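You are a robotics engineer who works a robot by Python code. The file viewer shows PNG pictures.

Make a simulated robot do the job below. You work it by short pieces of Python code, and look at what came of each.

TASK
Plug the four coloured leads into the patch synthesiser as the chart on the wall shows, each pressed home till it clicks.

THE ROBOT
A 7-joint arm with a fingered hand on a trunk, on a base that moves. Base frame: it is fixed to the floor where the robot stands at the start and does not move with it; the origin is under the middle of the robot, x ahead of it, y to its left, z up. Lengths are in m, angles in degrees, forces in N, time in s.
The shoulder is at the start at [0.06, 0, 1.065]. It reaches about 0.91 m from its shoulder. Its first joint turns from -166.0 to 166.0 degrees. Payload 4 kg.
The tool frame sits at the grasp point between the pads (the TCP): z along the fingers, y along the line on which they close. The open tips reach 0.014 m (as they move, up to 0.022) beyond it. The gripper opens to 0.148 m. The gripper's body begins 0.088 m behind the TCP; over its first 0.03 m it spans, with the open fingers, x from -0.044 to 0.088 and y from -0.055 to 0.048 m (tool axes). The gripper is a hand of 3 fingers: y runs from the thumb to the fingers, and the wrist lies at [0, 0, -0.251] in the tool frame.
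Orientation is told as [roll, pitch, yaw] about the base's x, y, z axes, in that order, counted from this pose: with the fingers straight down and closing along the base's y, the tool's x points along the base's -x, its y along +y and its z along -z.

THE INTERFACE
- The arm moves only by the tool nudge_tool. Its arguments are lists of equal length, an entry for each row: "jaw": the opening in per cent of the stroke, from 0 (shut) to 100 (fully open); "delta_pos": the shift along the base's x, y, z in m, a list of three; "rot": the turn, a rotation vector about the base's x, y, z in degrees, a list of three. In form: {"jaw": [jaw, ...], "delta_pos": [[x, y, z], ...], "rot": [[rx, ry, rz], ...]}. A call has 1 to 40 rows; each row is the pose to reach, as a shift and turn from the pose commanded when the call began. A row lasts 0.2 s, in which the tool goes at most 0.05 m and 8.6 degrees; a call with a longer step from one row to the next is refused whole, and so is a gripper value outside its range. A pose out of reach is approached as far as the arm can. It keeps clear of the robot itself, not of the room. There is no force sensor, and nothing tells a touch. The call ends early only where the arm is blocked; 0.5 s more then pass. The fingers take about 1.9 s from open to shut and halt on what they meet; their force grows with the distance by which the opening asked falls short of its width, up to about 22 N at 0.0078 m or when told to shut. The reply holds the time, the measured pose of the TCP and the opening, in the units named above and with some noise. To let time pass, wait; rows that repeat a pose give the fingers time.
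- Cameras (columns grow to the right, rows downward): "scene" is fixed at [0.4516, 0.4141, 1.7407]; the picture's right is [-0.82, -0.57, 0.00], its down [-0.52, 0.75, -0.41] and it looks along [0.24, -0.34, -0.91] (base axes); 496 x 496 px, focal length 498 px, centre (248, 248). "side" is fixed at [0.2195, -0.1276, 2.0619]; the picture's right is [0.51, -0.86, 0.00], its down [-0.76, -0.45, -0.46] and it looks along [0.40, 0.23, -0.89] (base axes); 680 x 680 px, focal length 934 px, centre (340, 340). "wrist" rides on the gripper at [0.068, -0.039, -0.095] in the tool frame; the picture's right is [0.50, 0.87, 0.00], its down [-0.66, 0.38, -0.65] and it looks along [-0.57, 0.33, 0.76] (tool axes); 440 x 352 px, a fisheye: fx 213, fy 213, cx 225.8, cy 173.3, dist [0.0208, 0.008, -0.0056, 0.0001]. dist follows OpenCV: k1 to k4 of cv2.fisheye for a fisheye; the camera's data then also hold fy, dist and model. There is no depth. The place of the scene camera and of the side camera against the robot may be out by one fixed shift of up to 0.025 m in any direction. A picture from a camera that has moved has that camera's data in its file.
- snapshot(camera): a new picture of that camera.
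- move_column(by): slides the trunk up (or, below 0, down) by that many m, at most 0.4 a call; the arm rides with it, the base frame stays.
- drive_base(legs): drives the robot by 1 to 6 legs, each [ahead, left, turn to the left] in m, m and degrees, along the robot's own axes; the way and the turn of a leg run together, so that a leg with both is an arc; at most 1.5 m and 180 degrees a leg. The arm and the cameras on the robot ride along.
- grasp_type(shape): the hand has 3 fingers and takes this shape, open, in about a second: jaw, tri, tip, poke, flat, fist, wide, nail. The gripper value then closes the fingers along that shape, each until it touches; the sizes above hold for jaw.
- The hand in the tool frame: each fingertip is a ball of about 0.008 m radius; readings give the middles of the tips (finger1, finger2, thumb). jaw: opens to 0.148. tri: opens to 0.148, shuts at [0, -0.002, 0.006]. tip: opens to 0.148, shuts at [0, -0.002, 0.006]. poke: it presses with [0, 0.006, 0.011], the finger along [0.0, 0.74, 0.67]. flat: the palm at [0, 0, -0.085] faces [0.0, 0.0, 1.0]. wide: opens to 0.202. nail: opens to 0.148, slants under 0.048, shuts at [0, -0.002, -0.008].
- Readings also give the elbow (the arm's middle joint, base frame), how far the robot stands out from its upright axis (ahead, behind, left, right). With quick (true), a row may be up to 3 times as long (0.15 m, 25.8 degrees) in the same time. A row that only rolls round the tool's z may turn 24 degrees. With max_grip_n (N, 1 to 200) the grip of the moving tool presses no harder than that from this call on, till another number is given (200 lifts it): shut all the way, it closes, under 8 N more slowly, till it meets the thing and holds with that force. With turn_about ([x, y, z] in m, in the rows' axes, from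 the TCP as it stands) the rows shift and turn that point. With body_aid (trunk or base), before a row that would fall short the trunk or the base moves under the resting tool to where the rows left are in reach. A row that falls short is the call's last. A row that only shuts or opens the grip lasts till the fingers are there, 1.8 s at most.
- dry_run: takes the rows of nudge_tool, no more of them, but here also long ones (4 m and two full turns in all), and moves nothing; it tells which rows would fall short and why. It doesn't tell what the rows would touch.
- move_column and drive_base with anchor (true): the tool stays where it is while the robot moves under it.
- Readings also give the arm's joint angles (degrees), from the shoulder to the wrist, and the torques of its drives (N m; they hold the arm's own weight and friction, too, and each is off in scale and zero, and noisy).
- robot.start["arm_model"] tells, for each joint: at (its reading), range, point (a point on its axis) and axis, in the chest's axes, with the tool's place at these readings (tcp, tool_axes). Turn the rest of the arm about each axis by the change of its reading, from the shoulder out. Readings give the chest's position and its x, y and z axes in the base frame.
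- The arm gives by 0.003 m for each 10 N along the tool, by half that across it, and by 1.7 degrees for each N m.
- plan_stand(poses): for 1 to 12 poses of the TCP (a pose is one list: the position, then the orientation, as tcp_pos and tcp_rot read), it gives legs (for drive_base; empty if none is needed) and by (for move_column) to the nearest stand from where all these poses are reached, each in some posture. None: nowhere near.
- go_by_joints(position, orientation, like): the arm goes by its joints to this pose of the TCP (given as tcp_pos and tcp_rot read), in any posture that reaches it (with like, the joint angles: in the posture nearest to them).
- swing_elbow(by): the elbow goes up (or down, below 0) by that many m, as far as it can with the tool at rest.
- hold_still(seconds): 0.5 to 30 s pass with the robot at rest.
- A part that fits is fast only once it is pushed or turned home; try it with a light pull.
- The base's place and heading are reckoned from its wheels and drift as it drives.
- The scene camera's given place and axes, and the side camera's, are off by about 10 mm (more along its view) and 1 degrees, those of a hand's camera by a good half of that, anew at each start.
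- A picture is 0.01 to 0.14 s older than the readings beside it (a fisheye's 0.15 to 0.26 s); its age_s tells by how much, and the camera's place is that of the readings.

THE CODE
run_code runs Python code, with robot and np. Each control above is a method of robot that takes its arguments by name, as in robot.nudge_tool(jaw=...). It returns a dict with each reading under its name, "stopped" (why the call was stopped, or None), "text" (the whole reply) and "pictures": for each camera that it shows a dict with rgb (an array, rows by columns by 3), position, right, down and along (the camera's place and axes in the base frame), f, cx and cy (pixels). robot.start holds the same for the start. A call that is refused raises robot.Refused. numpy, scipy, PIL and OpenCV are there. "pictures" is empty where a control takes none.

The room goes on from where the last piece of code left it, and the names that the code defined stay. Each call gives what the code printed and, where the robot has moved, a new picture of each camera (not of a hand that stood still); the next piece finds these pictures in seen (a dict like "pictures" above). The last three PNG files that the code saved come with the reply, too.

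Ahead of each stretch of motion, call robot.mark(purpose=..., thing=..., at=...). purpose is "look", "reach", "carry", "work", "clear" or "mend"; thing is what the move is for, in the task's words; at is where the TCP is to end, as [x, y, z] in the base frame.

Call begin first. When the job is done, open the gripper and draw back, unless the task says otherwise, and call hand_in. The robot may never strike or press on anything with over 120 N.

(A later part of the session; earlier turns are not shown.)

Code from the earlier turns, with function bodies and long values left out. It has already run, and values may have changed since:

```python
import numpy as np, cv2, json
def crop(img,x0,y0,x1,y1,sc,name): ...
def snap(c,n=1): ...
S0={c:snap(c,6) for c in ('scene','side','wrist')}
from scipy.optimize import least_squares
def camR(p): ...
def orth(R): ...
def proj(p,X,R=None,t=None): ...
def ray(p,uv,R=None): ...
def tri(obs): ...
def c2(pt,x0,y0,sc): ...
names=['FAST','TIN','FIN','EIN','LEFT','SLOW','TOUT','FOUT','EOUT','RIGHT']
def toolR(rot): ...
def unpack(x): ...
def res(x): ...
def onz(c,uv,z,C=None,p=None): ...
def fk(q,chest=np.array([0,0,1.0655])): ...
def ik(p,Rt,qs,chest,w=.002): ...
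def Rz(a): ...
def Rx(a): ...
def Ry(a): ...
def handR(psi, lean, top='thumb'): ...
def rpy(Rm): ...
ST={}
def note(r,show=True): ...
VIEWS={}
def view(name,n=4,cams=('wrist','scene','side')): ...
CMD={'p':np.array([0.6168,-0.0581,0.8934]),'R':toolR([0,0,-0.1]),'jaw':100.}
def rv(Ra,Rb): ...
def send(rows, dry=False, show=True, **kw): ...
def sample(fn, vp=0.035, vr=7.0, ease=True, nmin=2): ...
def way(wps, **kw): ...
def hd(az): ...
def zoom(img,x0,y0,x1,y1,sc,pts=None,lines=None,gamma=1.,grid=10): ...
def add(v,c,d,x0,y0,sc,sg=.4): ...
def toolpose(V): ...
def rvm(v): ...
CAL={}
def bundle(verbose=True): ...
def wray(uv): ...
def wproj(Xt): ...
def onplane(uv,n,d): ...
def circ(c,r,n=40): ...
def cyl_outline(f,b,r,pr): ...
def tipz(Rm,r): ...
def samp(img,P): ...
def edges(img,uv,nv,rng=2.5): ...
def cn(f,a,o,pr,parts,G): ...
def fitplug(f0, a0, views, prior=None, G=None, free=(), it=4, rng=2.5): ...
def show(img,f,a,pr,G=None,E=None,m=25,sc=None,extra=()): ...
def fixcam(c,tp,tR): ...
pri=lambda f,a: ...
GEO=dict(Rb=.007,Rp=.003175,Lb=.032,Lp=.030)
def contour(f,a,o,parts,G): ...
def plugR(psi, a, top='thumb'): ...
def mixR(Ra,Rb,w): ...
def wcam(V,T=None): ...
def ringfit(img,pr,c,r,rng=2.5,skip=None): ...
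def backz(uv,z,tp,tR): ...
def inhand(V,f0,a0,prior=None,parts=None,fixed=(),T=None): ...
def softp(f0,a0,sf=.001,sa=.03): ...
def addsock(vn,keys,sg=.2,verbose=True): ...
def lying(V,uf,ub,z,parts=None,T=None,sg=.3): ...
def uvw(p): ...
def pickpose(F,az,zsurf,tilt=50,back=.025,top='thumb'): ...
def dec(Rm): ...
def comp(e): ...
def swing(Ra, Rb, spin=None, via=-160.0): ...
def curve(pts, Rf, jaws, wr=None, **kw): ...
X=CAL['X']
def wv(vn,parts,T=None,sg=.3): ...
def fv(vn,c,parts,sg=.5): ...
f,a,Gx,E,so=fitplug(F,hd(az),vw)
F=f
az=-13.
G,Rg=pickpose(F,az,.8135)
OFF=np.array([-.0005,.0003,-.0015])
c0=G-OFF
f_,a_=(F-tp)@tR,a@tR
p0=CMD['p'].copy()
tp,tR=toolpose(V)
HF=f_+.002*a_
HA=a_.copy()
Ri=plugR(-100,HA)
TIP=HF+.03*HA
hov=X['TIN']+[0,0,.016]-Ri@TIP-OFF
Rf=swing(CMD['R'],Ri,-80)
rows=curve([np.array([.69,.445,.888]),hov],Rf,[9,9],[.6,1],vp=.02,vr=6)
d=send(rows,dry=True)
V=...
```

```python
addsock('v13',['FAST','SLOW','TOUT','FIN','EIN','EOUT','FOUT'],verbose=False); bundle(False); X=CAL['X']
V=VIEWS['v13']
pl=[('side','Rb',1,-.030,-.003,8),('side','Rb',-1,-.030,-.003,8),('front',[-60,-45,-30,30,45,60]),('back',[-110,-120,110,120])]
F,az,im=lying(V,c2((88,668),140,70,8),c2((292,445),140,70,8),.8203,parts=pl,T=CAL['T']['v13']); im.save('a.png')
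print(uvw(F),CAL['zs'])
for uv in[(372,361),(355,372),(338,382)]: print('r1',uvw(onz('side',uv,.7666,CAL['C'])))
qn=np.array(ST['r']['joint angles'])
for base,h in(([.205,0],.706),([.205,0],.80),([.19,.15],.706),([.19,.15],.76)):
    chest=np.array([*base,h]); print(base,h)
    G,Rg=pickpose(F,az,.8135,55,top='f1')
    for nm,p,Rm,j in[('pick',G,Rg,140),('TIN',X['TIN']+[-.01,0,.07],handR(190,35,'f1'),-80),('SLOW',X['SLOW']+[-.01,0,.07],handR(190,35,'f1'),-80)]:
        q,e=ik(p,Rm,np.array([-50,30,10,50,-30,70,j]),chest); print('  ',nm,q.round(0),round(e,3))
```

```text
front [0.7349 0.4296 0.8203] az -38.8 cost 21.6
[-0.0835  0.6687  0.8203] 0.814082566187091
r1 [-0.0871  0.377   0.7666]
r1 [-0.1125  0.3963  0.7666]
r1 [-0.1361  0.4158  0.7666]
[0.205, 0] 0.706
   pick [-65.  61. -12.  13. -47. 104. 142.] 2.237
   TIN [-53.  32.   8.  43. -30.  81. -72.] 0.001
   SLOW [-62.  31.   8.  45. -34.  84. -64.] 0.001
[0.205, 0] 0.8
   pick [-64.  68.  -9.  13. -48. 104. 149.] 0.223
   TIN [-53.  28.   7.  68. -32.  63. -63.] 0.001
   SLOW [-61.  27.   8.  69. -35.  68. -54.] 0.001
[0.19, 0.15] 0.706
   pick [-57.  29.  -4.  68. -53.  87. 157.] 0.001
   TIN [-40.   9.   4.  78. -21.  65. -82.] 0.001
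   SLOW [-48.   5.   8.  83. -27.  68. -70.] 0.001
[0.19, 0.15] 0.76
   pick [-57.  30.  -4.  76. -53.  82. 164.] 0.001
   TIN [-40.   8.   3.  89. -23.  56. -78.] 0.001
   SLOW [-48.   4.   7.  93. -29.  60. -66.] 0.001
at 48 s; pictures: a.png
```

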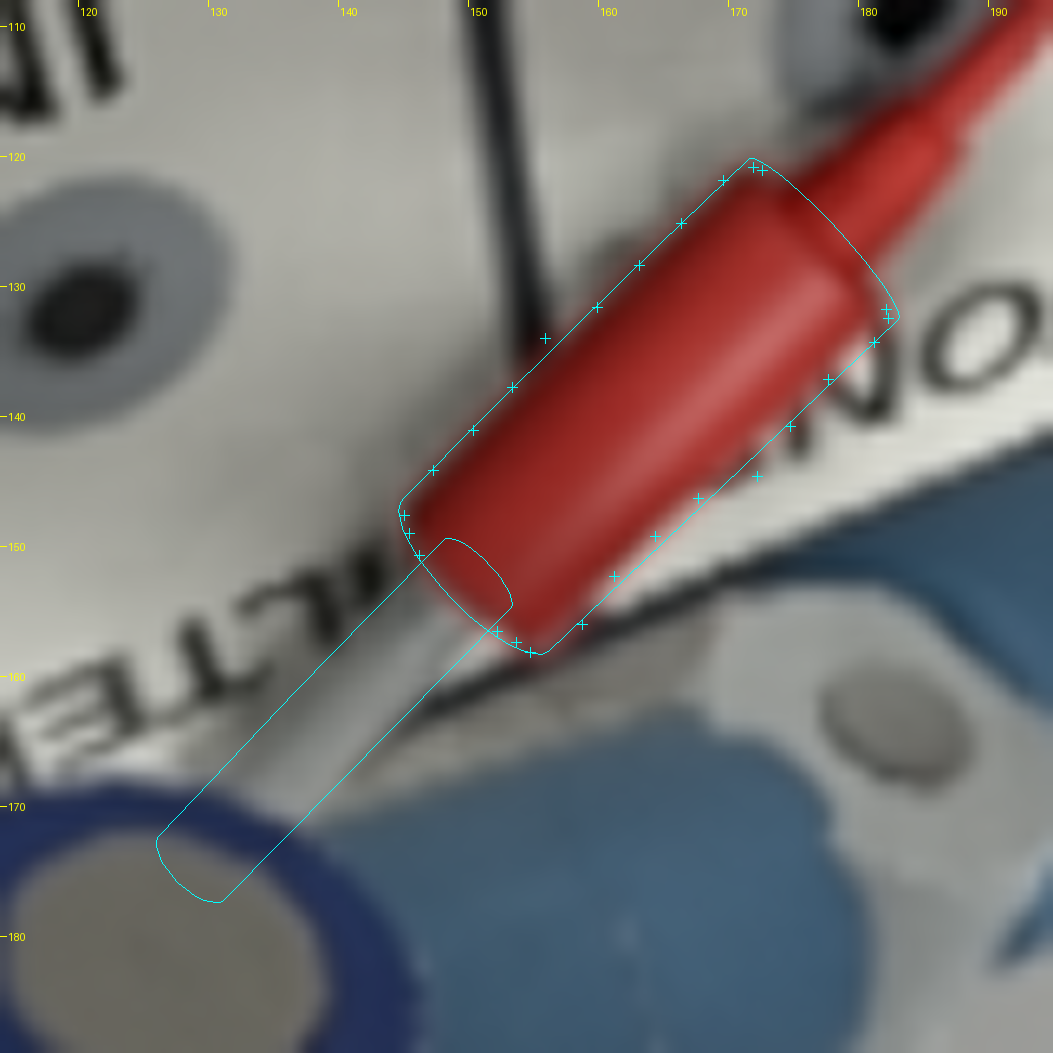

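```python
GEO['Rb']=.0066
G,Rg=pickpose(F,az,.8135,55,top='f1'); print(G)
robot.mark(purpose='mend',thing='red lead',at=list(G))
r=note(robot.drive_base(legs=[[-0.01,0.13,0]],anchor=True))
print(np.array(r['tcp_pos'])-CMD['p'],rv(toolR(r['tcp_rot']),CMD['R']))
V=view('v14',4); zoom(V['wrist']['f32'],0,0,440,352,3,grid=20).save('a.png')
def pnp(V,keys=names,rng=3.,T=None,verbose=True):
    # the tool's pose in the map, from the sockets seen by the hand camera
    tp,tR=T or toolpose(V); img=V['wrist']['f32']; t0,R0=tp.copy(),tR.copy()
    for it in range(2):
        pr=wcam(V,(tp,tR)); ob={}
        for k in keys:
            uv=pr(CAL['X'][k])[0]
            if not(8<uv[0]<432 and 8<uv[1]<344): continue
            a_=ringfit(img,pr,CAL['X'][k],.0095,rng if it==0 else 2.)
            if abs(a_[1]-.00945)<.00035 and a_[2]<.17: ob[k]=a_[0]
        if len(ob)<2: print('too few sockets',list(ob)); return tp,tR
        def rs(x):
            pr=wcam(V,(t0+x[:3],rvm(x[3:])@R0))
            return np.r_[np.concatenate([(pr(CAL['X'][k])[0]-uv)/.15 for k,uv in ob.items()]),x[:2]/PNP_S,x[2]/.0007,x[3:5]/np.radians(.12),x[5]/np.radians(.3)]
        so=least_squares(rs,np.zeros(6),loss='soft_l1',x_scale=.001); tp,tR=t0+so.x[:3],rvm(so.x[3:])@R0
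    if verbose: print('pnp',list(ob),'shift mm',(so.x[:3]*1000).round(1),'deg',np.degrees(so.x[3:]).round(2),'cost',round(so.cost,1))
    return tp,tR
PNP_S=.005
T14=pnp(V,rng=5.); print(T14[0],toolpose(V)[0])
```

```text
[0.7155 0.4452 0.8352]
t 51.0 tcp [0.6941, 0.4468, 0.8848] [39.9, 0.1, -9.8] w 0.0143 stopped None
 tips [[0.0122, 0.007, 0.0061], [-0.0129, 0.008, 0.0064], [-0.0002, -0.0155, 0.0061]] 
 q [-5.6, 15.0, 20.0, 72.4, 28.8, 71.7, -60.2] tau [0.4, -12.06, 0.86, -6.43, 0.6, -0.28, 0.05] 
 base [0.1961, 0.1321, -0.2] chest [0.1965, 0.1335, 0.7069]
[-0.0002  0.004  -0.0021] [ 0.1376 -0.0451  0.1997]
pnp ['FAST', 'TIN', 'FIN', 'EIN', 'SLOW', 'TOUT', 'FOUT', 'EOUT'] shift mm [ 1.1 -1.6 -0.1] deg [-0.    0.05 -0.01] cost 0.5
[0.6957 0.4435 0.8855] [0.6946 0.445  0.8856]
at 51 s; pictures: scene, wrist, side, a.png
```

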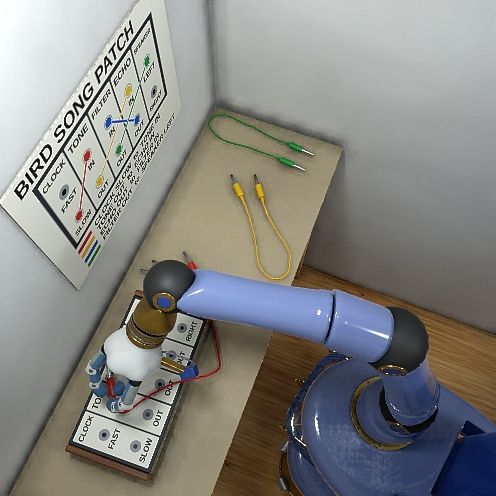

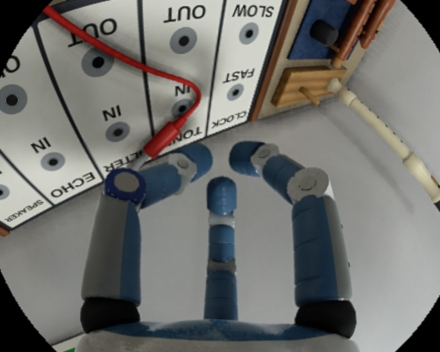

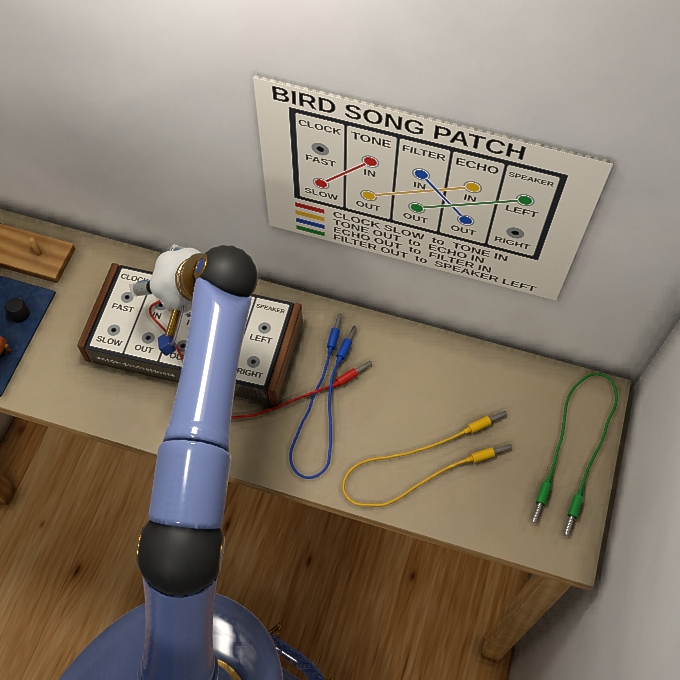

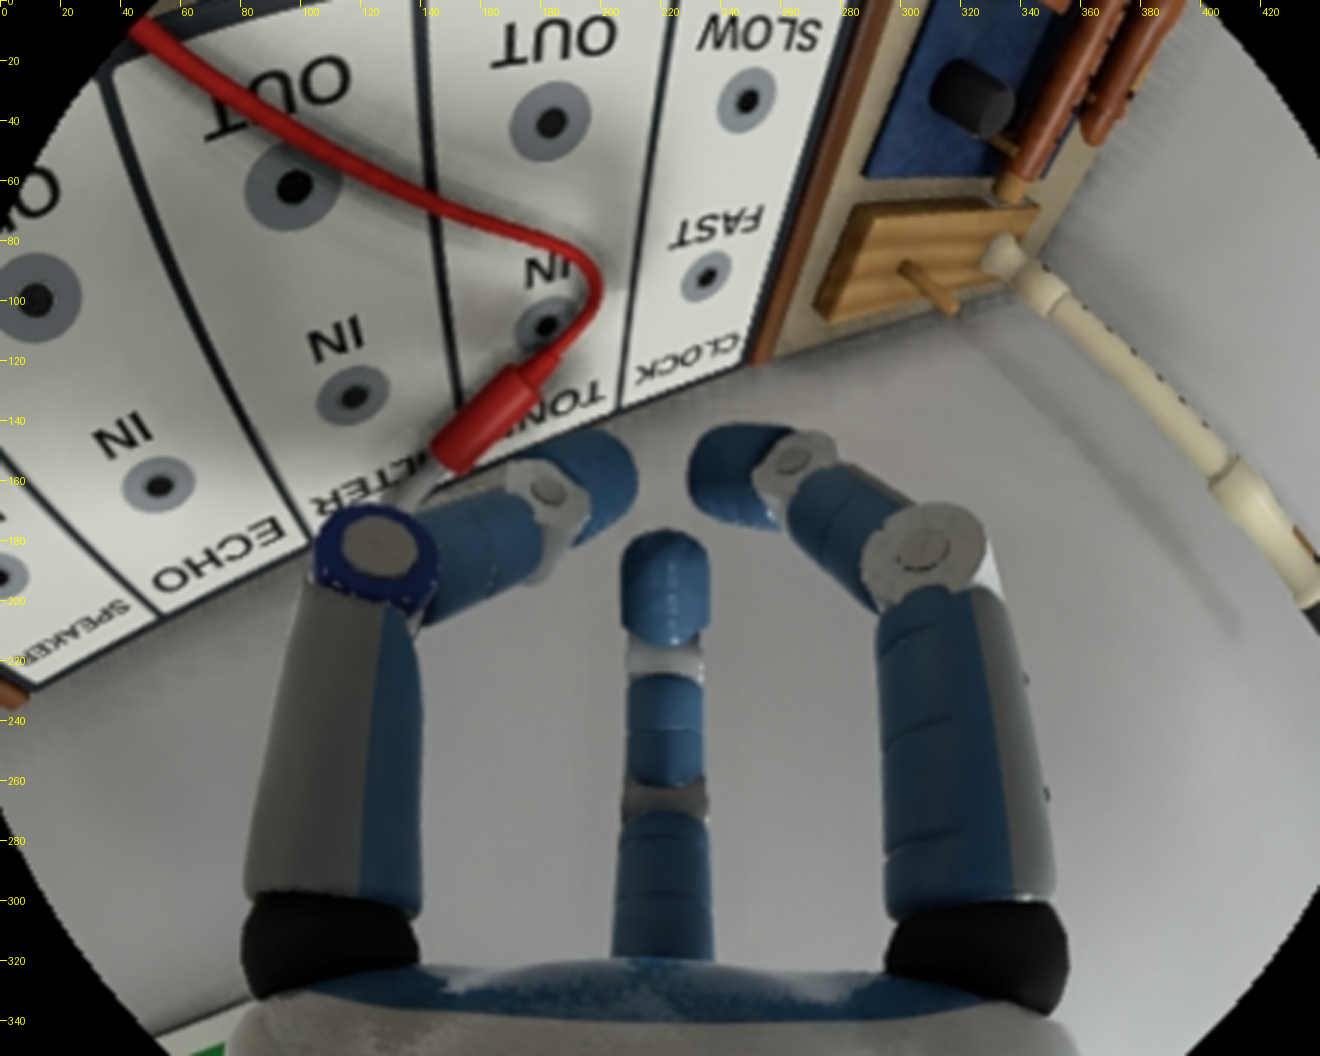

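```python
CMD['p']=np.array([.695,.4457,.8868]); CMD['R']=toolR([39.85,.15,-9.85])
OFF=T14[0]-CMD['p']; print(OFF)
pre=G+[0,0,.016]-OFF
Rf=swing(CMD['R'],Rg,-180,via=-160)
rows=curve([CMD['p']*.5+pre*.5+[-.005,0,.014],pre],Rf,[20,20],[.7,1],vp=.02,vr=8)
def lowest(rows,pts): return [round(min((p+Rm@np.array(q))[2] for p,Rm,_ in rows),3) for q in pts]
def nearwall(rows,pts): return [round(max(uvw(p+Rm@np.array(q))[0] for p,Rm,_ in rows),3) for q in pts]
KEY=[[.085,-.049,-.1],[.047,.027,-.042],[-.047,.027,-.042],[0,-.055,-.042],[0,0,-.251]]
print(len(rows),lowest(rows,KEY),nearwall(rows,KEY)); d=send(rows,dry=True)
if 'every row is in reach' in d['text']:
    send(rows,max_grip_n=8); V=view('v15',4); T15=pnp(V); zoom(V['wrist']['f32'],120,70,310,250,7,gamma=.8).save('a.png')
```

```text
[ 0.0007 -0.0022 -0.0013]
23 [np.float64(0.933), np.float64(0.921), np.float64(0.854), np.float64(0.854), np.float64(0.996)] [np.float64(-0.065), np.float64(-0.101), np.float64(-0.078), np.float64(-0.092), np.float64(-0.187)]
every row is in reach
fingertips at the last pose, as now bent (base frame): [[0.725, 0.44, 0.86], [0.707, 0.437, 0.842], [0.723, 0.457, 0.842]]
t 56.0 tcp [0.7155, 0.4473, 0.8524] [35.2, 44.9, -173.9] w 0.0289 stopped None
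 tips [[0.0192, 0.0109, 0.0061], [-0.0195, 0.0115, 0.0063], [0.0006, -0.0222, 0.0059]] 
 q [-46.2, 32.8, 17.8, 60.1, -63.6, 97.4, 157.4] tau [-0.14, -16.58, 0.4, -5.86, -0.99, 0.0, 0.05] 
 base [0.1961, 0.132, -0.2] chest [0.1965, 0.1335, 0.7069]
 err mm [ 0.7 -0.1 -0. ] deg [ 0.2   0.31 -0.08]
pnp ['FIN', 'TOUT', 'EOUT', 'RIGHT'] shift mm [ 0.  -1.5 -1.2] deg [ 0.03 -0.02  0.41] cost 2.0
at 56 s; pictures: scene, wrist, side, a.png
```

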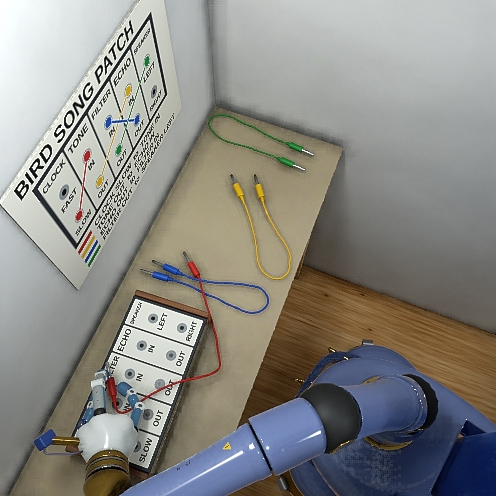

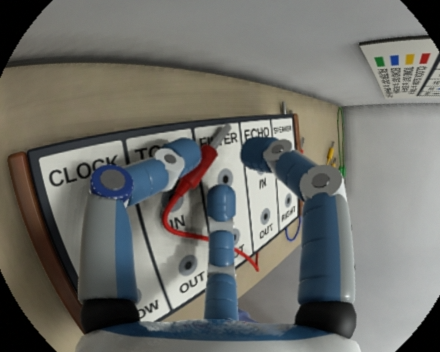

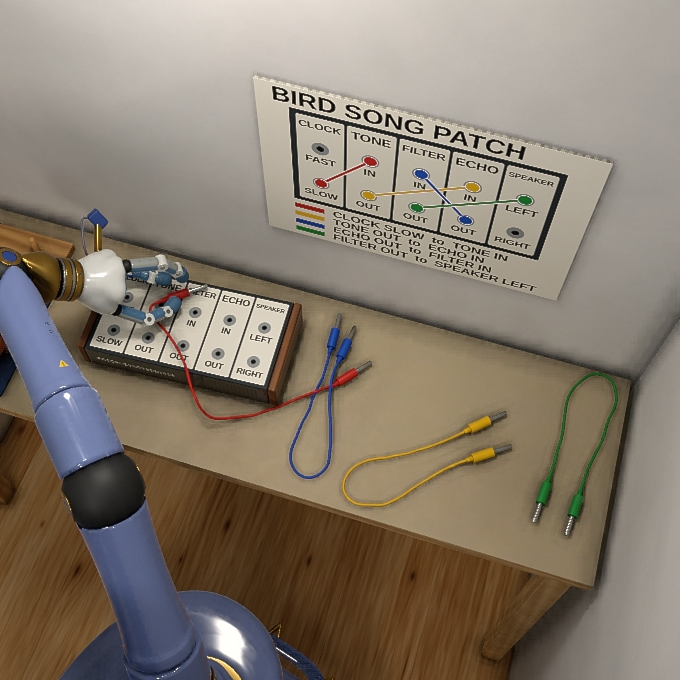

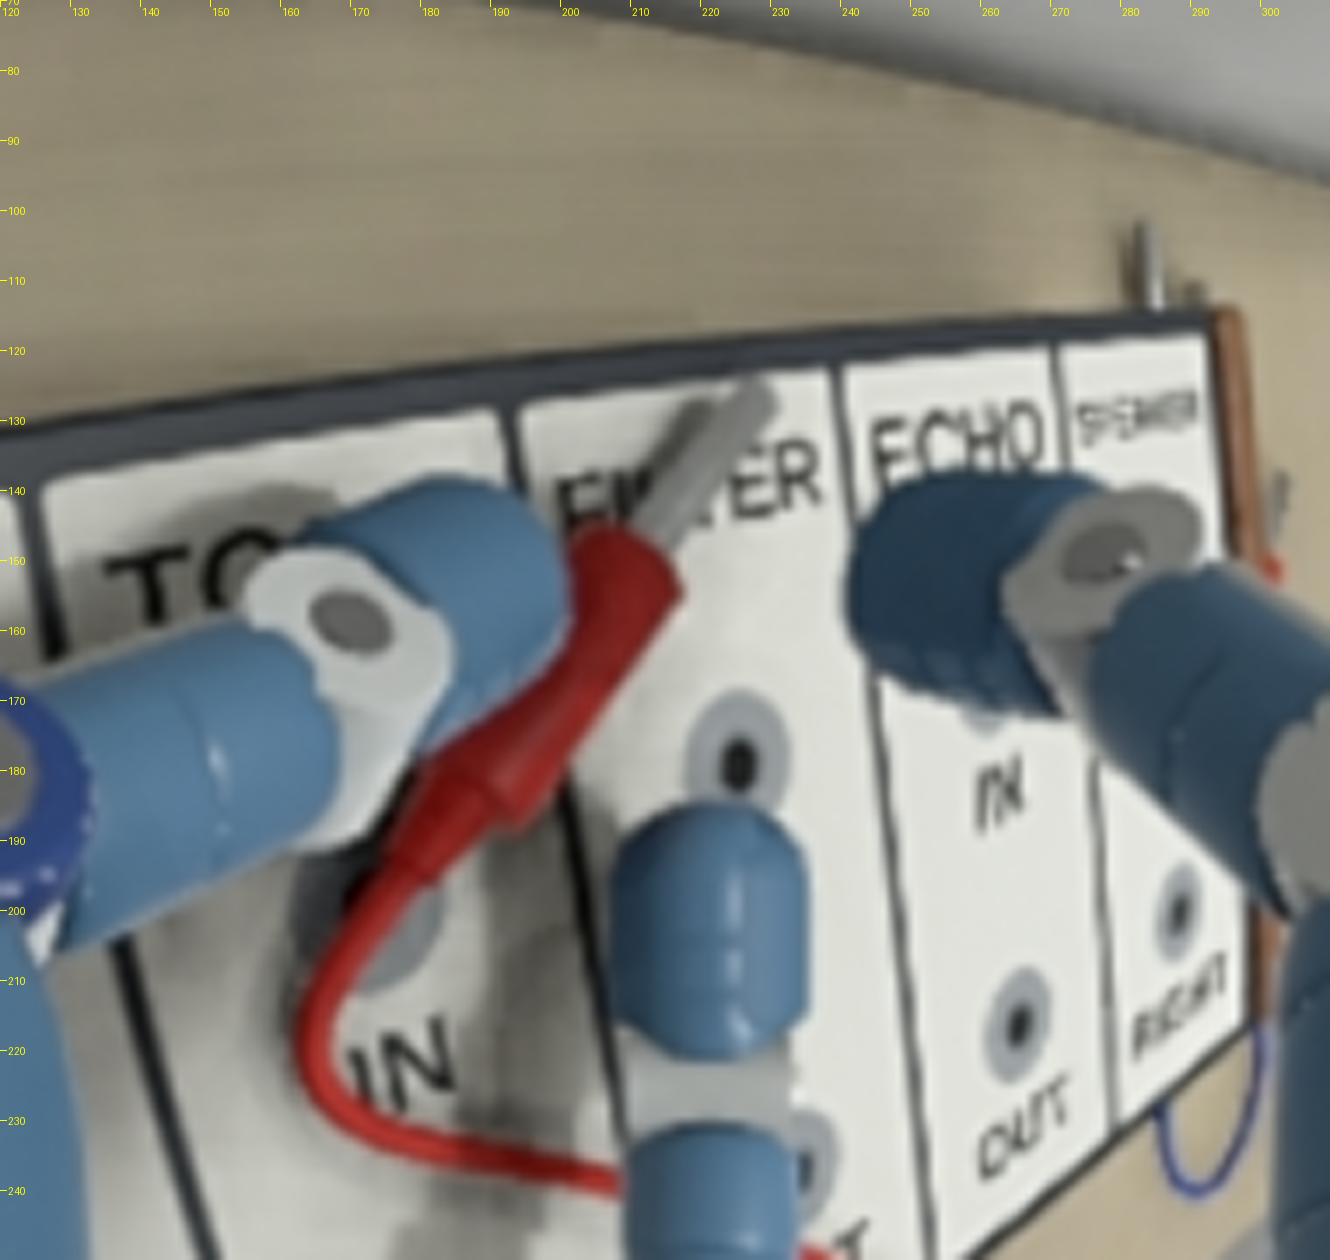

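```python
p15=[('side','Rb',1,-.03,-.003,6),('side','Rb',-1,-.030,-.003,6),('side','Rp',1,.006,.022,6),('side','Rp',-1,.006,.022,6),('front',[-45,-30,30,45]),('tip',)]
vw=[wv('v13',pl),wv('v15',p15,T15)]
f,a,Gx,E,so=fitplug(F,hd(az),vw); print(f,a,np.degrees(np.arctan2(a[1],a[0])))
show(vw[1][0],f,a,vw[1][2],E=E[1],m=10).save('b.png')
OFF=T15[0]-CMD['p']; print(OFF)
if np.linalg.norm(f-F)<.003:
    F=f; A=a; G,Rg=pickpose(F,az,.8140,55,top='f1'); c0=G-OFF
    send(way([(c0+[0,0,-.002],Rg,20)],vp=.006),max_grip_n=8)
    print('tips world',np.array(ST['r']['tcp_pos'])+np.array(ST['r']['fingertips'])@Rg.T)
    rows=[(c0+[0,0,-.004],Rg,16),(c0+[0,0,-.006],Rg,12),(c0+[0,0,-.007],Rg,8),(c0+[0,0,-.007],Rg,8)]
    send(rows); V=view('v16',4); tp,tR=T16=pnp(V)
    print('tips world',tp+np.array(V['r']['fingertips'])@tR.T)
    f_,a_=(F-tp)@tR,A@tR
    def ov(V,f_,a_,box=(140,90,300,230),sc=8): return zoom(V['wrist']['f32'],*box,sc,gamma=.8,lines=[circ(np.array(t),.008) for t in V['r']['fingertips']]+[cyl_outline(f_,f_-.032*a_,GEO['Rb'],wproj),cyl_outline(f_+.03*a_,f_,.0032,wproj)])
    ov(V,f_,a_).save('a.png')
```

```text
[0.734  0.4291 0.8214] [ 0.7922 -0.6101  0.0151] -37.60078925204558
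[-0.0001 -0.0028 -0.0019]
t 57.5 tcp [0.7144, 0.4469, 0.836] [35.2, 45.2, -174.0] w 0.0289 stopped None
 tips [[0.0192, 0.0109, 0.0061], [-0.0189, 0.0111, 0.0057], [0.0001, -0.0216, 0.0053]] 
 q [-46.0, 32.7, 17.6, 63.4, -63.4, 95.7, 160.1] tau [-0.13, -14.26, 0.73, -5.33, -0.19, 0.2, 0.0] 
 base [0.1961, 0.132, -0.2] chest [0.1965, 0.1335, 0.7069]
 err mm [-0.3 -0.6  0.5] deg [ 0.23  0.01 -0.18]
tips world [[0.7283 0.436  0.8506]
 [0.7013 0.433  0.8239]
 [0.7247 0.4627 0.8242]]
t 58.8 tcp [0.7141, 0.4482, 0.8319] [35.1, 45.3, -173.9] w 0.0222 stopped None
 tips [[0.0061, 0.0044, 0.0014], [-0.0114, 0.0079, 0.0032], [-0.0006, -0.0138, 0.0034]] 
 q [-46.0, 32.7, 17.6, 64.0, -63.3, 95.2, 160.7] tau [0.89, -13.7, 0.61, -4.27, 0.15, 0.52, 0.02] 
 base [0.1961, 0.132, -0.2] chest [0.1964, 0.1336, 0.7069]
 err mm [-0.6  0.7  1.4] deg [ 0.31 -0.08 -0.01]
pnp ['LEFT', 'SLOW', 'FOUT', 'EOUT'] shift mm [ 1.  -1.  -0.1] deg [ 0.06  0.   -0.  ] cost 0.8
tips world [[0.7189 0.4425 0.8364]
 [0.7066 0.4372 0.8244]
 [0.7213 0.4565 0.8232]]
at 59 s; pictures: scene, wrist, side, b.png, a.png
```

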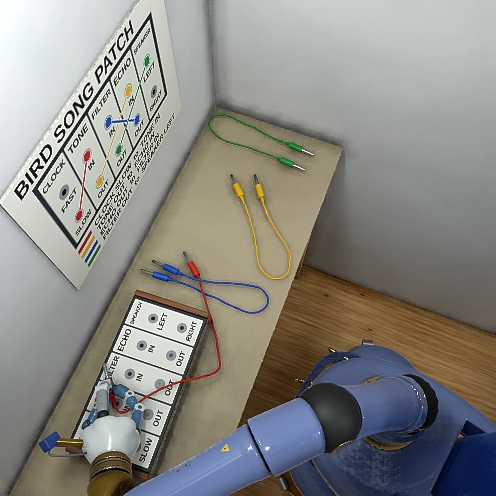

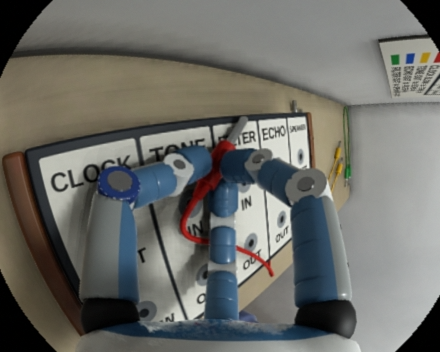

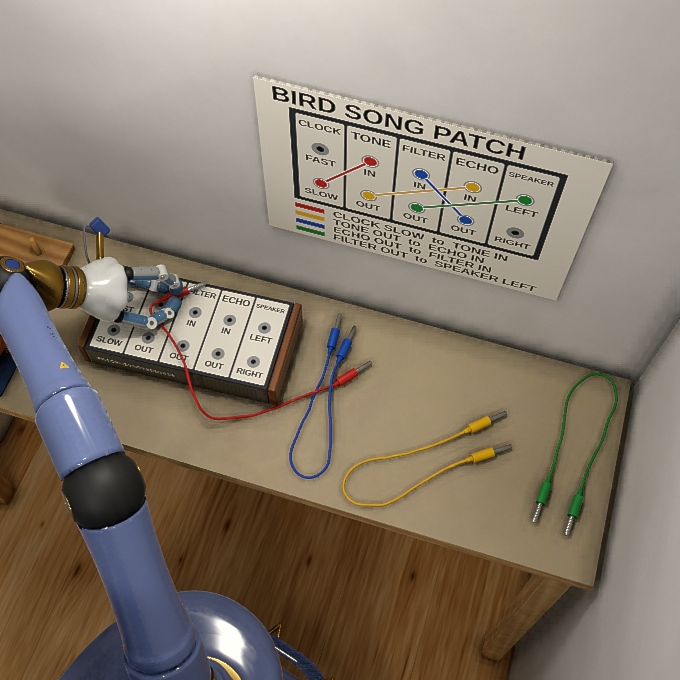

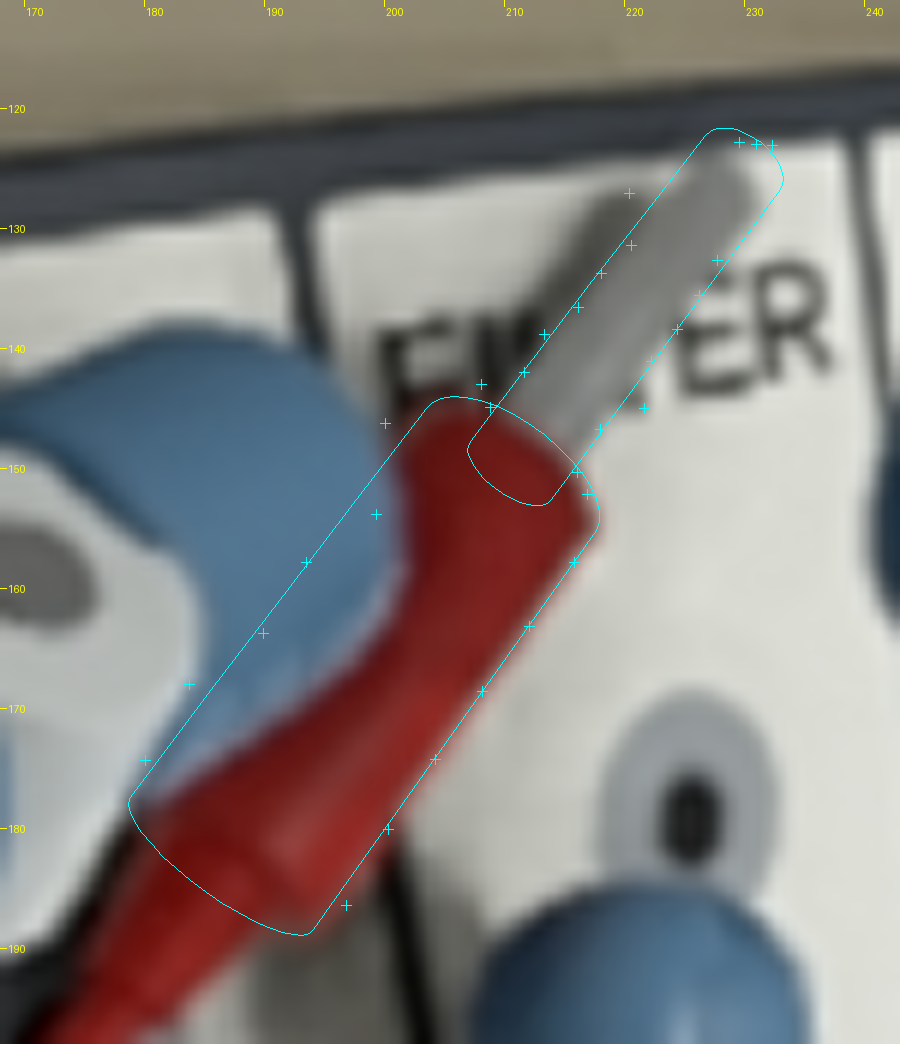

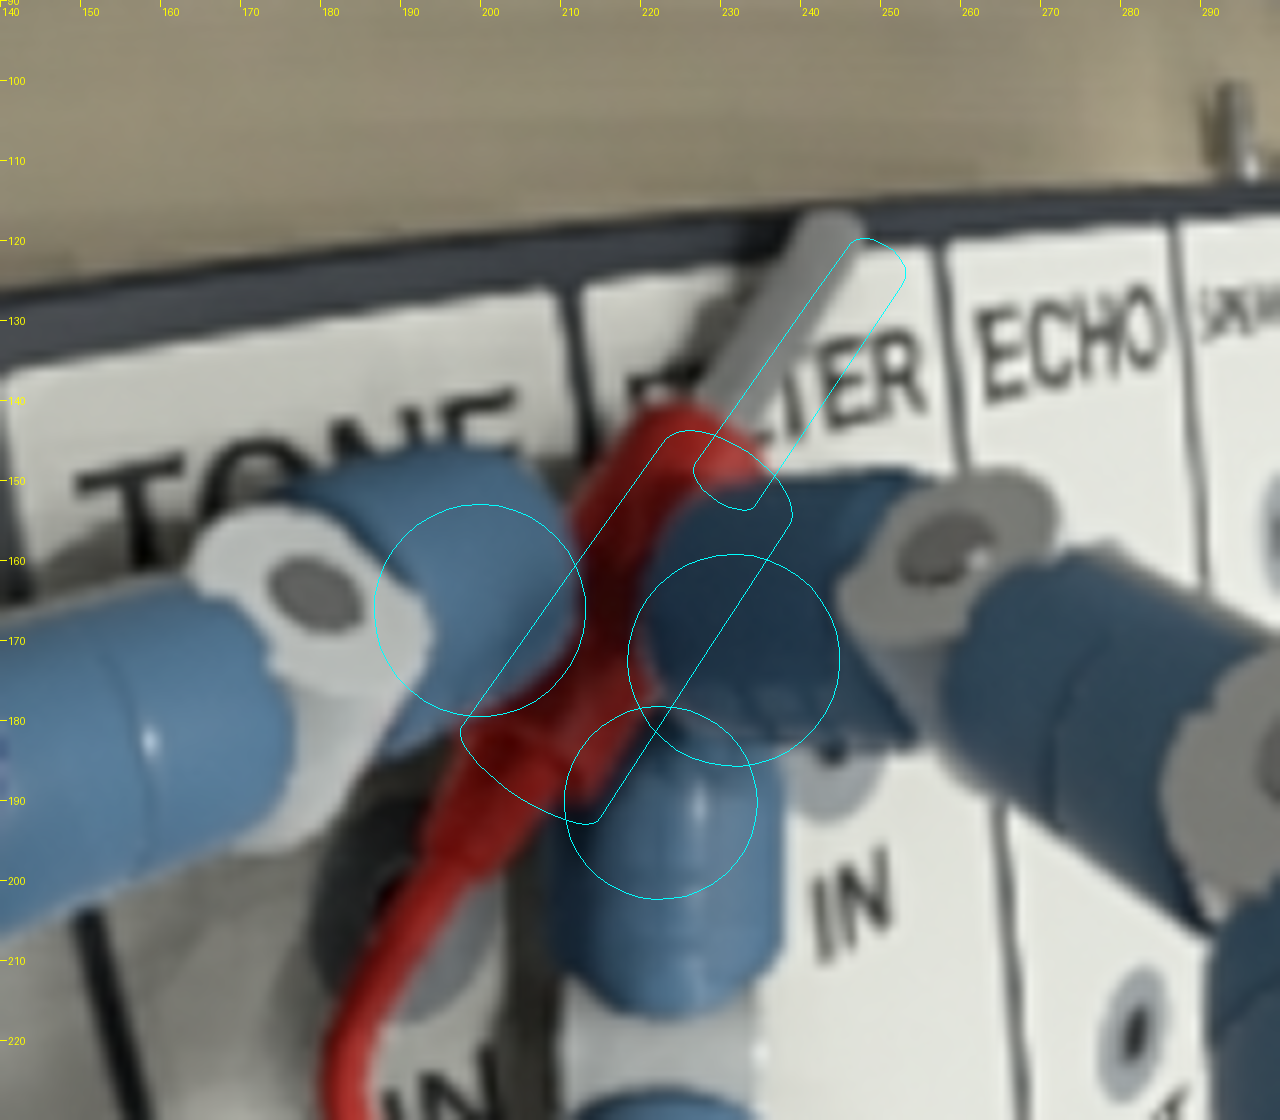

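```python
robot.mark(purpose='carry',thing='red lead',at=list(X['TIN']+[0,0,.03]))
p0=CMD['p'].copy()
send([(p0+[0,0,z],Rg,8) for z in(.003,.007,.012)])
send([(p0+[-.002,0,.015],Rg,4),(p0+[-.005,0,.018],Rg,4),(p0+[-.008,0,.021],Rg,4),(p0+[-.01,0,.023],Rg,4)],max_grip_n=200)
V=view('v17',4); T17=pnp(V); ov(V,f_,a_).save('a.png')
zoom(V['side']['f32'],130,250,220,340,10).save('b.png'); zoom(V['scene']['f32'],80,350,150,420,12).save('c.png')
```

```text
t 59.9 tcp [0.7135, 0.4463, 0.842] [35.3, 45.0, -173.8] w 0.0175 stopped None
 tips [[0.0096, 0.0057, 0.0039], [-0.0141, 0.0074, 0.0052], [0.0002, -0.0152, 0.0052]] 
 q [-46.2, 32.6, 17.4, 62.3, -63.2, 96.3, 159.0] tau [-0.22, -15.9, 0.62, -6.35, -0.99, 0.17, 0.03] 
 base [0.1961, 0.132, -0.2] chest [0.1966, 0.1335, 0.7069]
 err mm [-1.2 -1.2 -0.5] deg [ 0.14  0.2  -0.06]
t 61.1 tcp [0.7048, 0.4475, 0.853] [35.3, 45.0, -173.8] w 0.0122 stopped None
 tips [[0.0013, -0.0002, -0.0009], [-0.0069, 0.005, 0.0027], [-0.0001, -0.0095, 0.0041]] 
 q [-47.0, 31.6, 17.5, 62.1, -63.1, 97.6, 158.5] tau [0.2, -15.63, 0.57, -6.42, -0.88, 0.13, 0.07] 
 base [0.1961, 0.132, -0.2] chest [0.1965, 0.1336, 0.7069]
 err mm [ 0.1 -0.  -0.5] deg [ 0.14  0.2  -0.06]
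pnp ['FAST', 'LEFT', 'TOUT', 'FOUT'] shift mm [ 0.2 -2.   0. ] deg [0.01 0.   0.01] cost 0.6
at 61 s; pictures: scene, wrist, side, a.png, b.png, c.png
```

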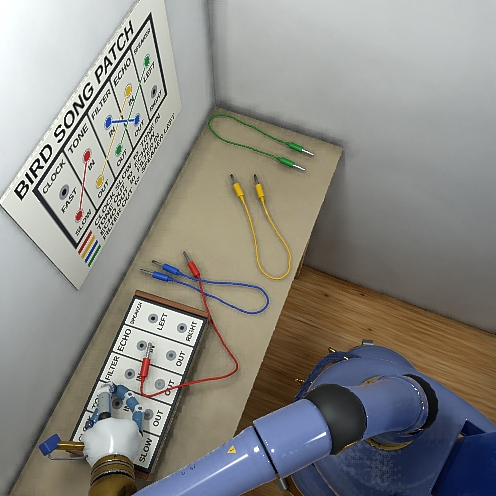

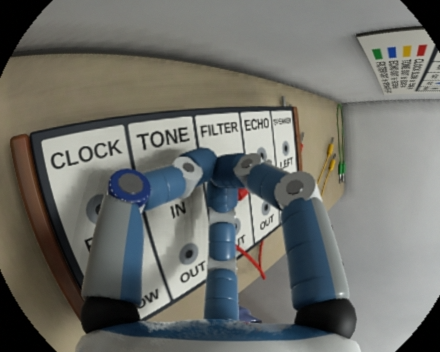

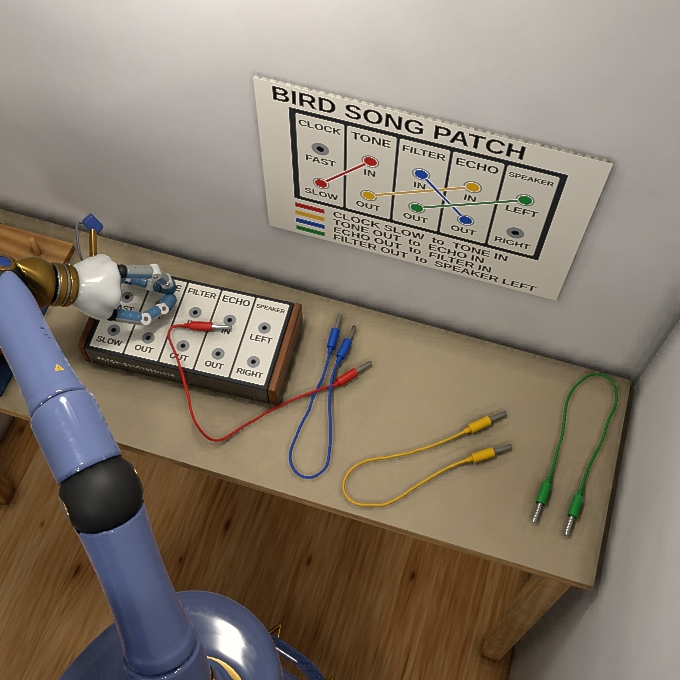

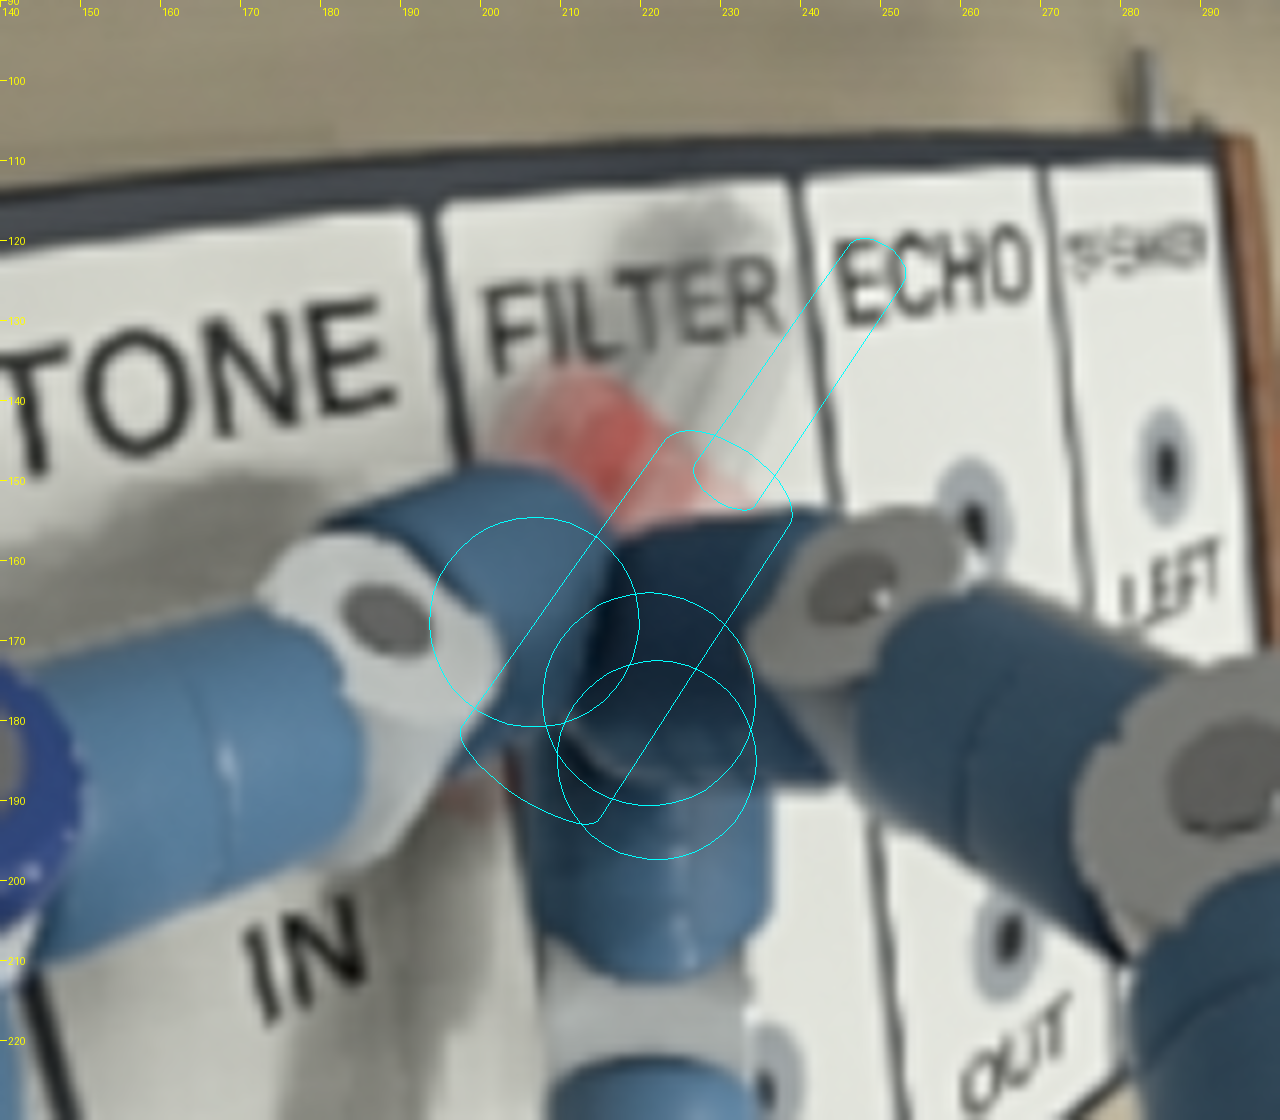

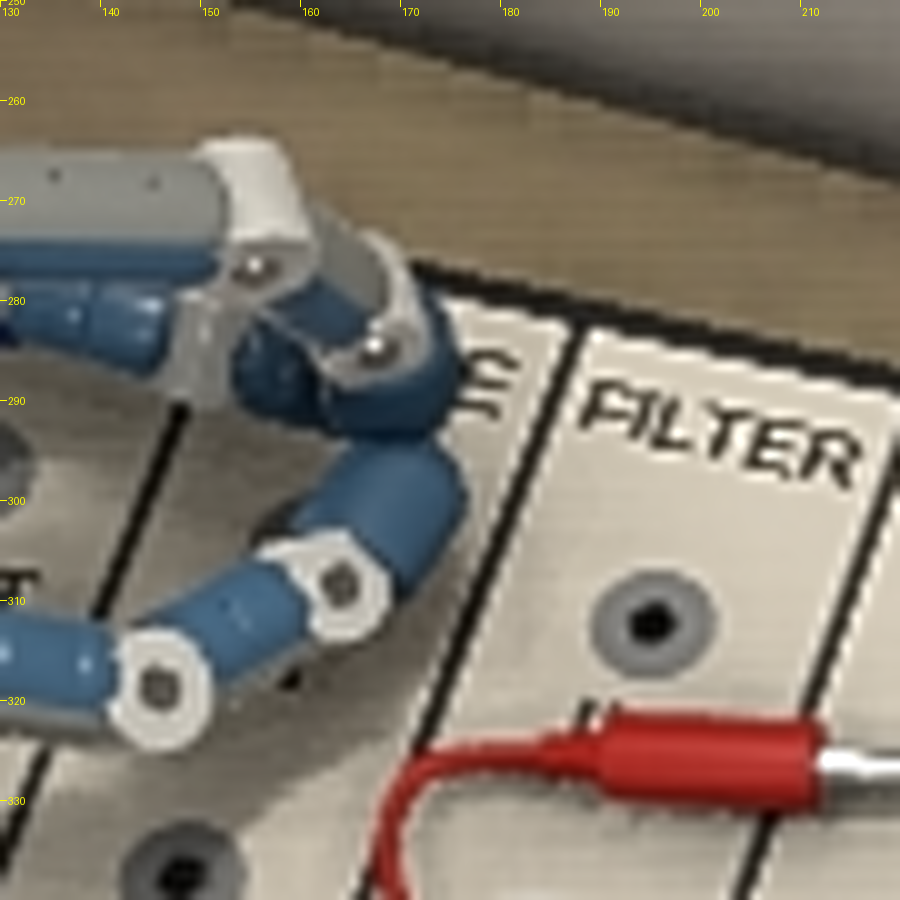

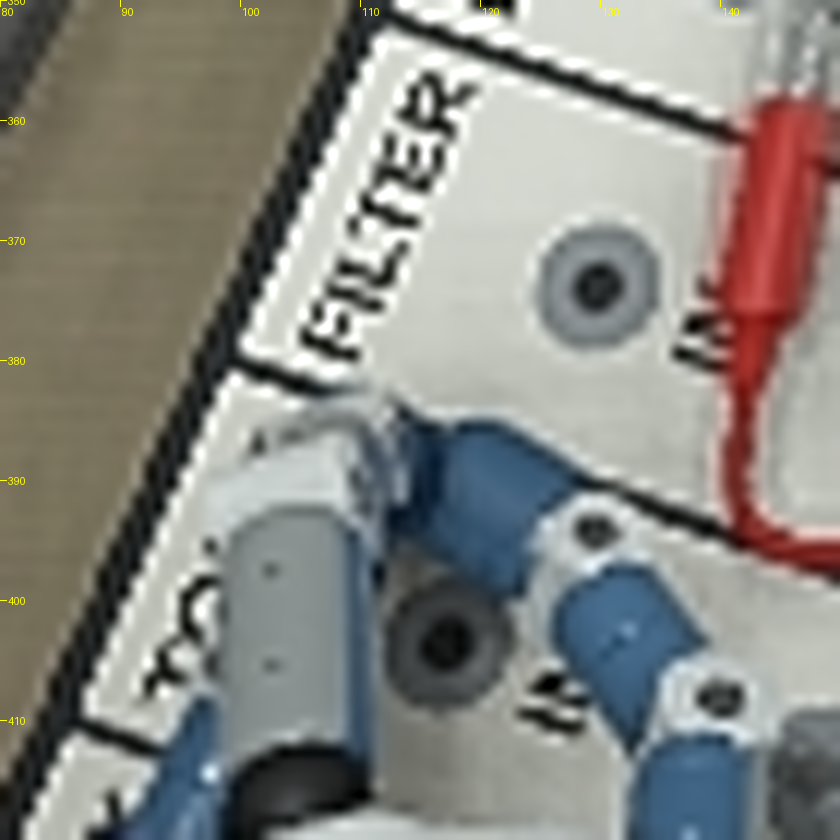

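```python
V=view('v17',6)
def lyingfix(vn,cf,z,cams=('side','scene'),parts=None):
    # cf: (camera, pixel of front, pixel of back)
    c,uf,ub=cf; F=onz(c,uf,z,CAL['C']); B=onz(c,ub,z,CAL['C']); a=(F-B)/np.linalg.norm(F-B)
    pt=parts or [('side','Rb',1,-.028,-.004,6),('side','Rb',-1,-.028,-.004,6),('front',[-50,-35,35,50]),('side','Rp',1,.008,.022,4),('side','Rp',-1,.008,.022,4)]
    vw=[fv(vn,k,pt) for k in cams]
    f,a,Gx,E,so=fitplug(F,a,vw,lambda f,a:[(f[2]-z)/.0002,a[2]/.005],rng=1.5)
    az=np.degrees(np.arctan2(a[1],a[0])); print('front',f,uvw(f),'az',round(az,1),'cost',round(so.cost,1))
    return f,az,[show(v[0],f,a,v[2],E=e,m=12) for v,e in zip(vw,E)]
F,az,ims=lyingfix('v17',('side',(212,326.5),(190,326)),.8208); ims[0].save('a.png')
# the box's frame
SV=(X['FAST']+X['SLOW']-X['LEFT']-X['RIGHT']); SV[2]=0; SV/=np.linalg.norm(SV); SU=np.cross(SV,[0,0,1]); SC=np.mean([X[k] for k in names],0)
AZS=np.degrees(np.arctan2(SU[1],SU[0])); print(AZS,SC)
def box(p): return np.array([(p-SC)@SU,(p-SC)@SV,p[2]-SC[2]])
def unbox(u_,v_,z_=0): return SC+u_*SU+v_*SV+[0,0,z_]
print('plug',box(F),[box(X[k]).round(4) for k in('TIN','TOUT')])
V8=VIEWS['v8']; pr=wcam(V8,CAL['T']['v8'])
L=[pr(np.array([unbox(u_,v_) for v_ in np.linspace(-.16,.16,60)])) for u_ in(-.060,-.065,-.07)]+[pr(np.array([unbox(u_,v_) for u_ in np.linspace(-.07,.08,40)])) for v_ in(-.14,-.15)]
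zoom(V8['wrist']['f32'],60,0,340,170,5,lines=L,gamma=.7).save('b.png')
prs=lambda Xw:proj(S0['scene'],Xw,*CAL['C']['scene'])
L=[prs(np.array([unbox(u_,v_) for v_ in np.linspace(-.16,.16,60)])) for u_ in(-.065,)]+[prs(np.array([unbox(u_,v_) for u_ in np.linspace(-.07,.08,40)])) for v_ in(-.15,)]
zoom(S0['scene']['f32'],125,285,225,400,10,lines=L,gamma=.7).save('c.png')
```

```text
front [0.7031 0.3649 0.8207] [-0.1293  0.6131  0.8207] az -60.5 cost 31.6
16.703536319770663 [0.6843 0.3947 0.8141]
plug [ 0.0095 -0.034   0.0067] [array([0.029, 0.054, 0.   ]), array([-0.029,  0.054,  0.   ])]
at 61 s; pictures: a.png, b.png, c.png
```

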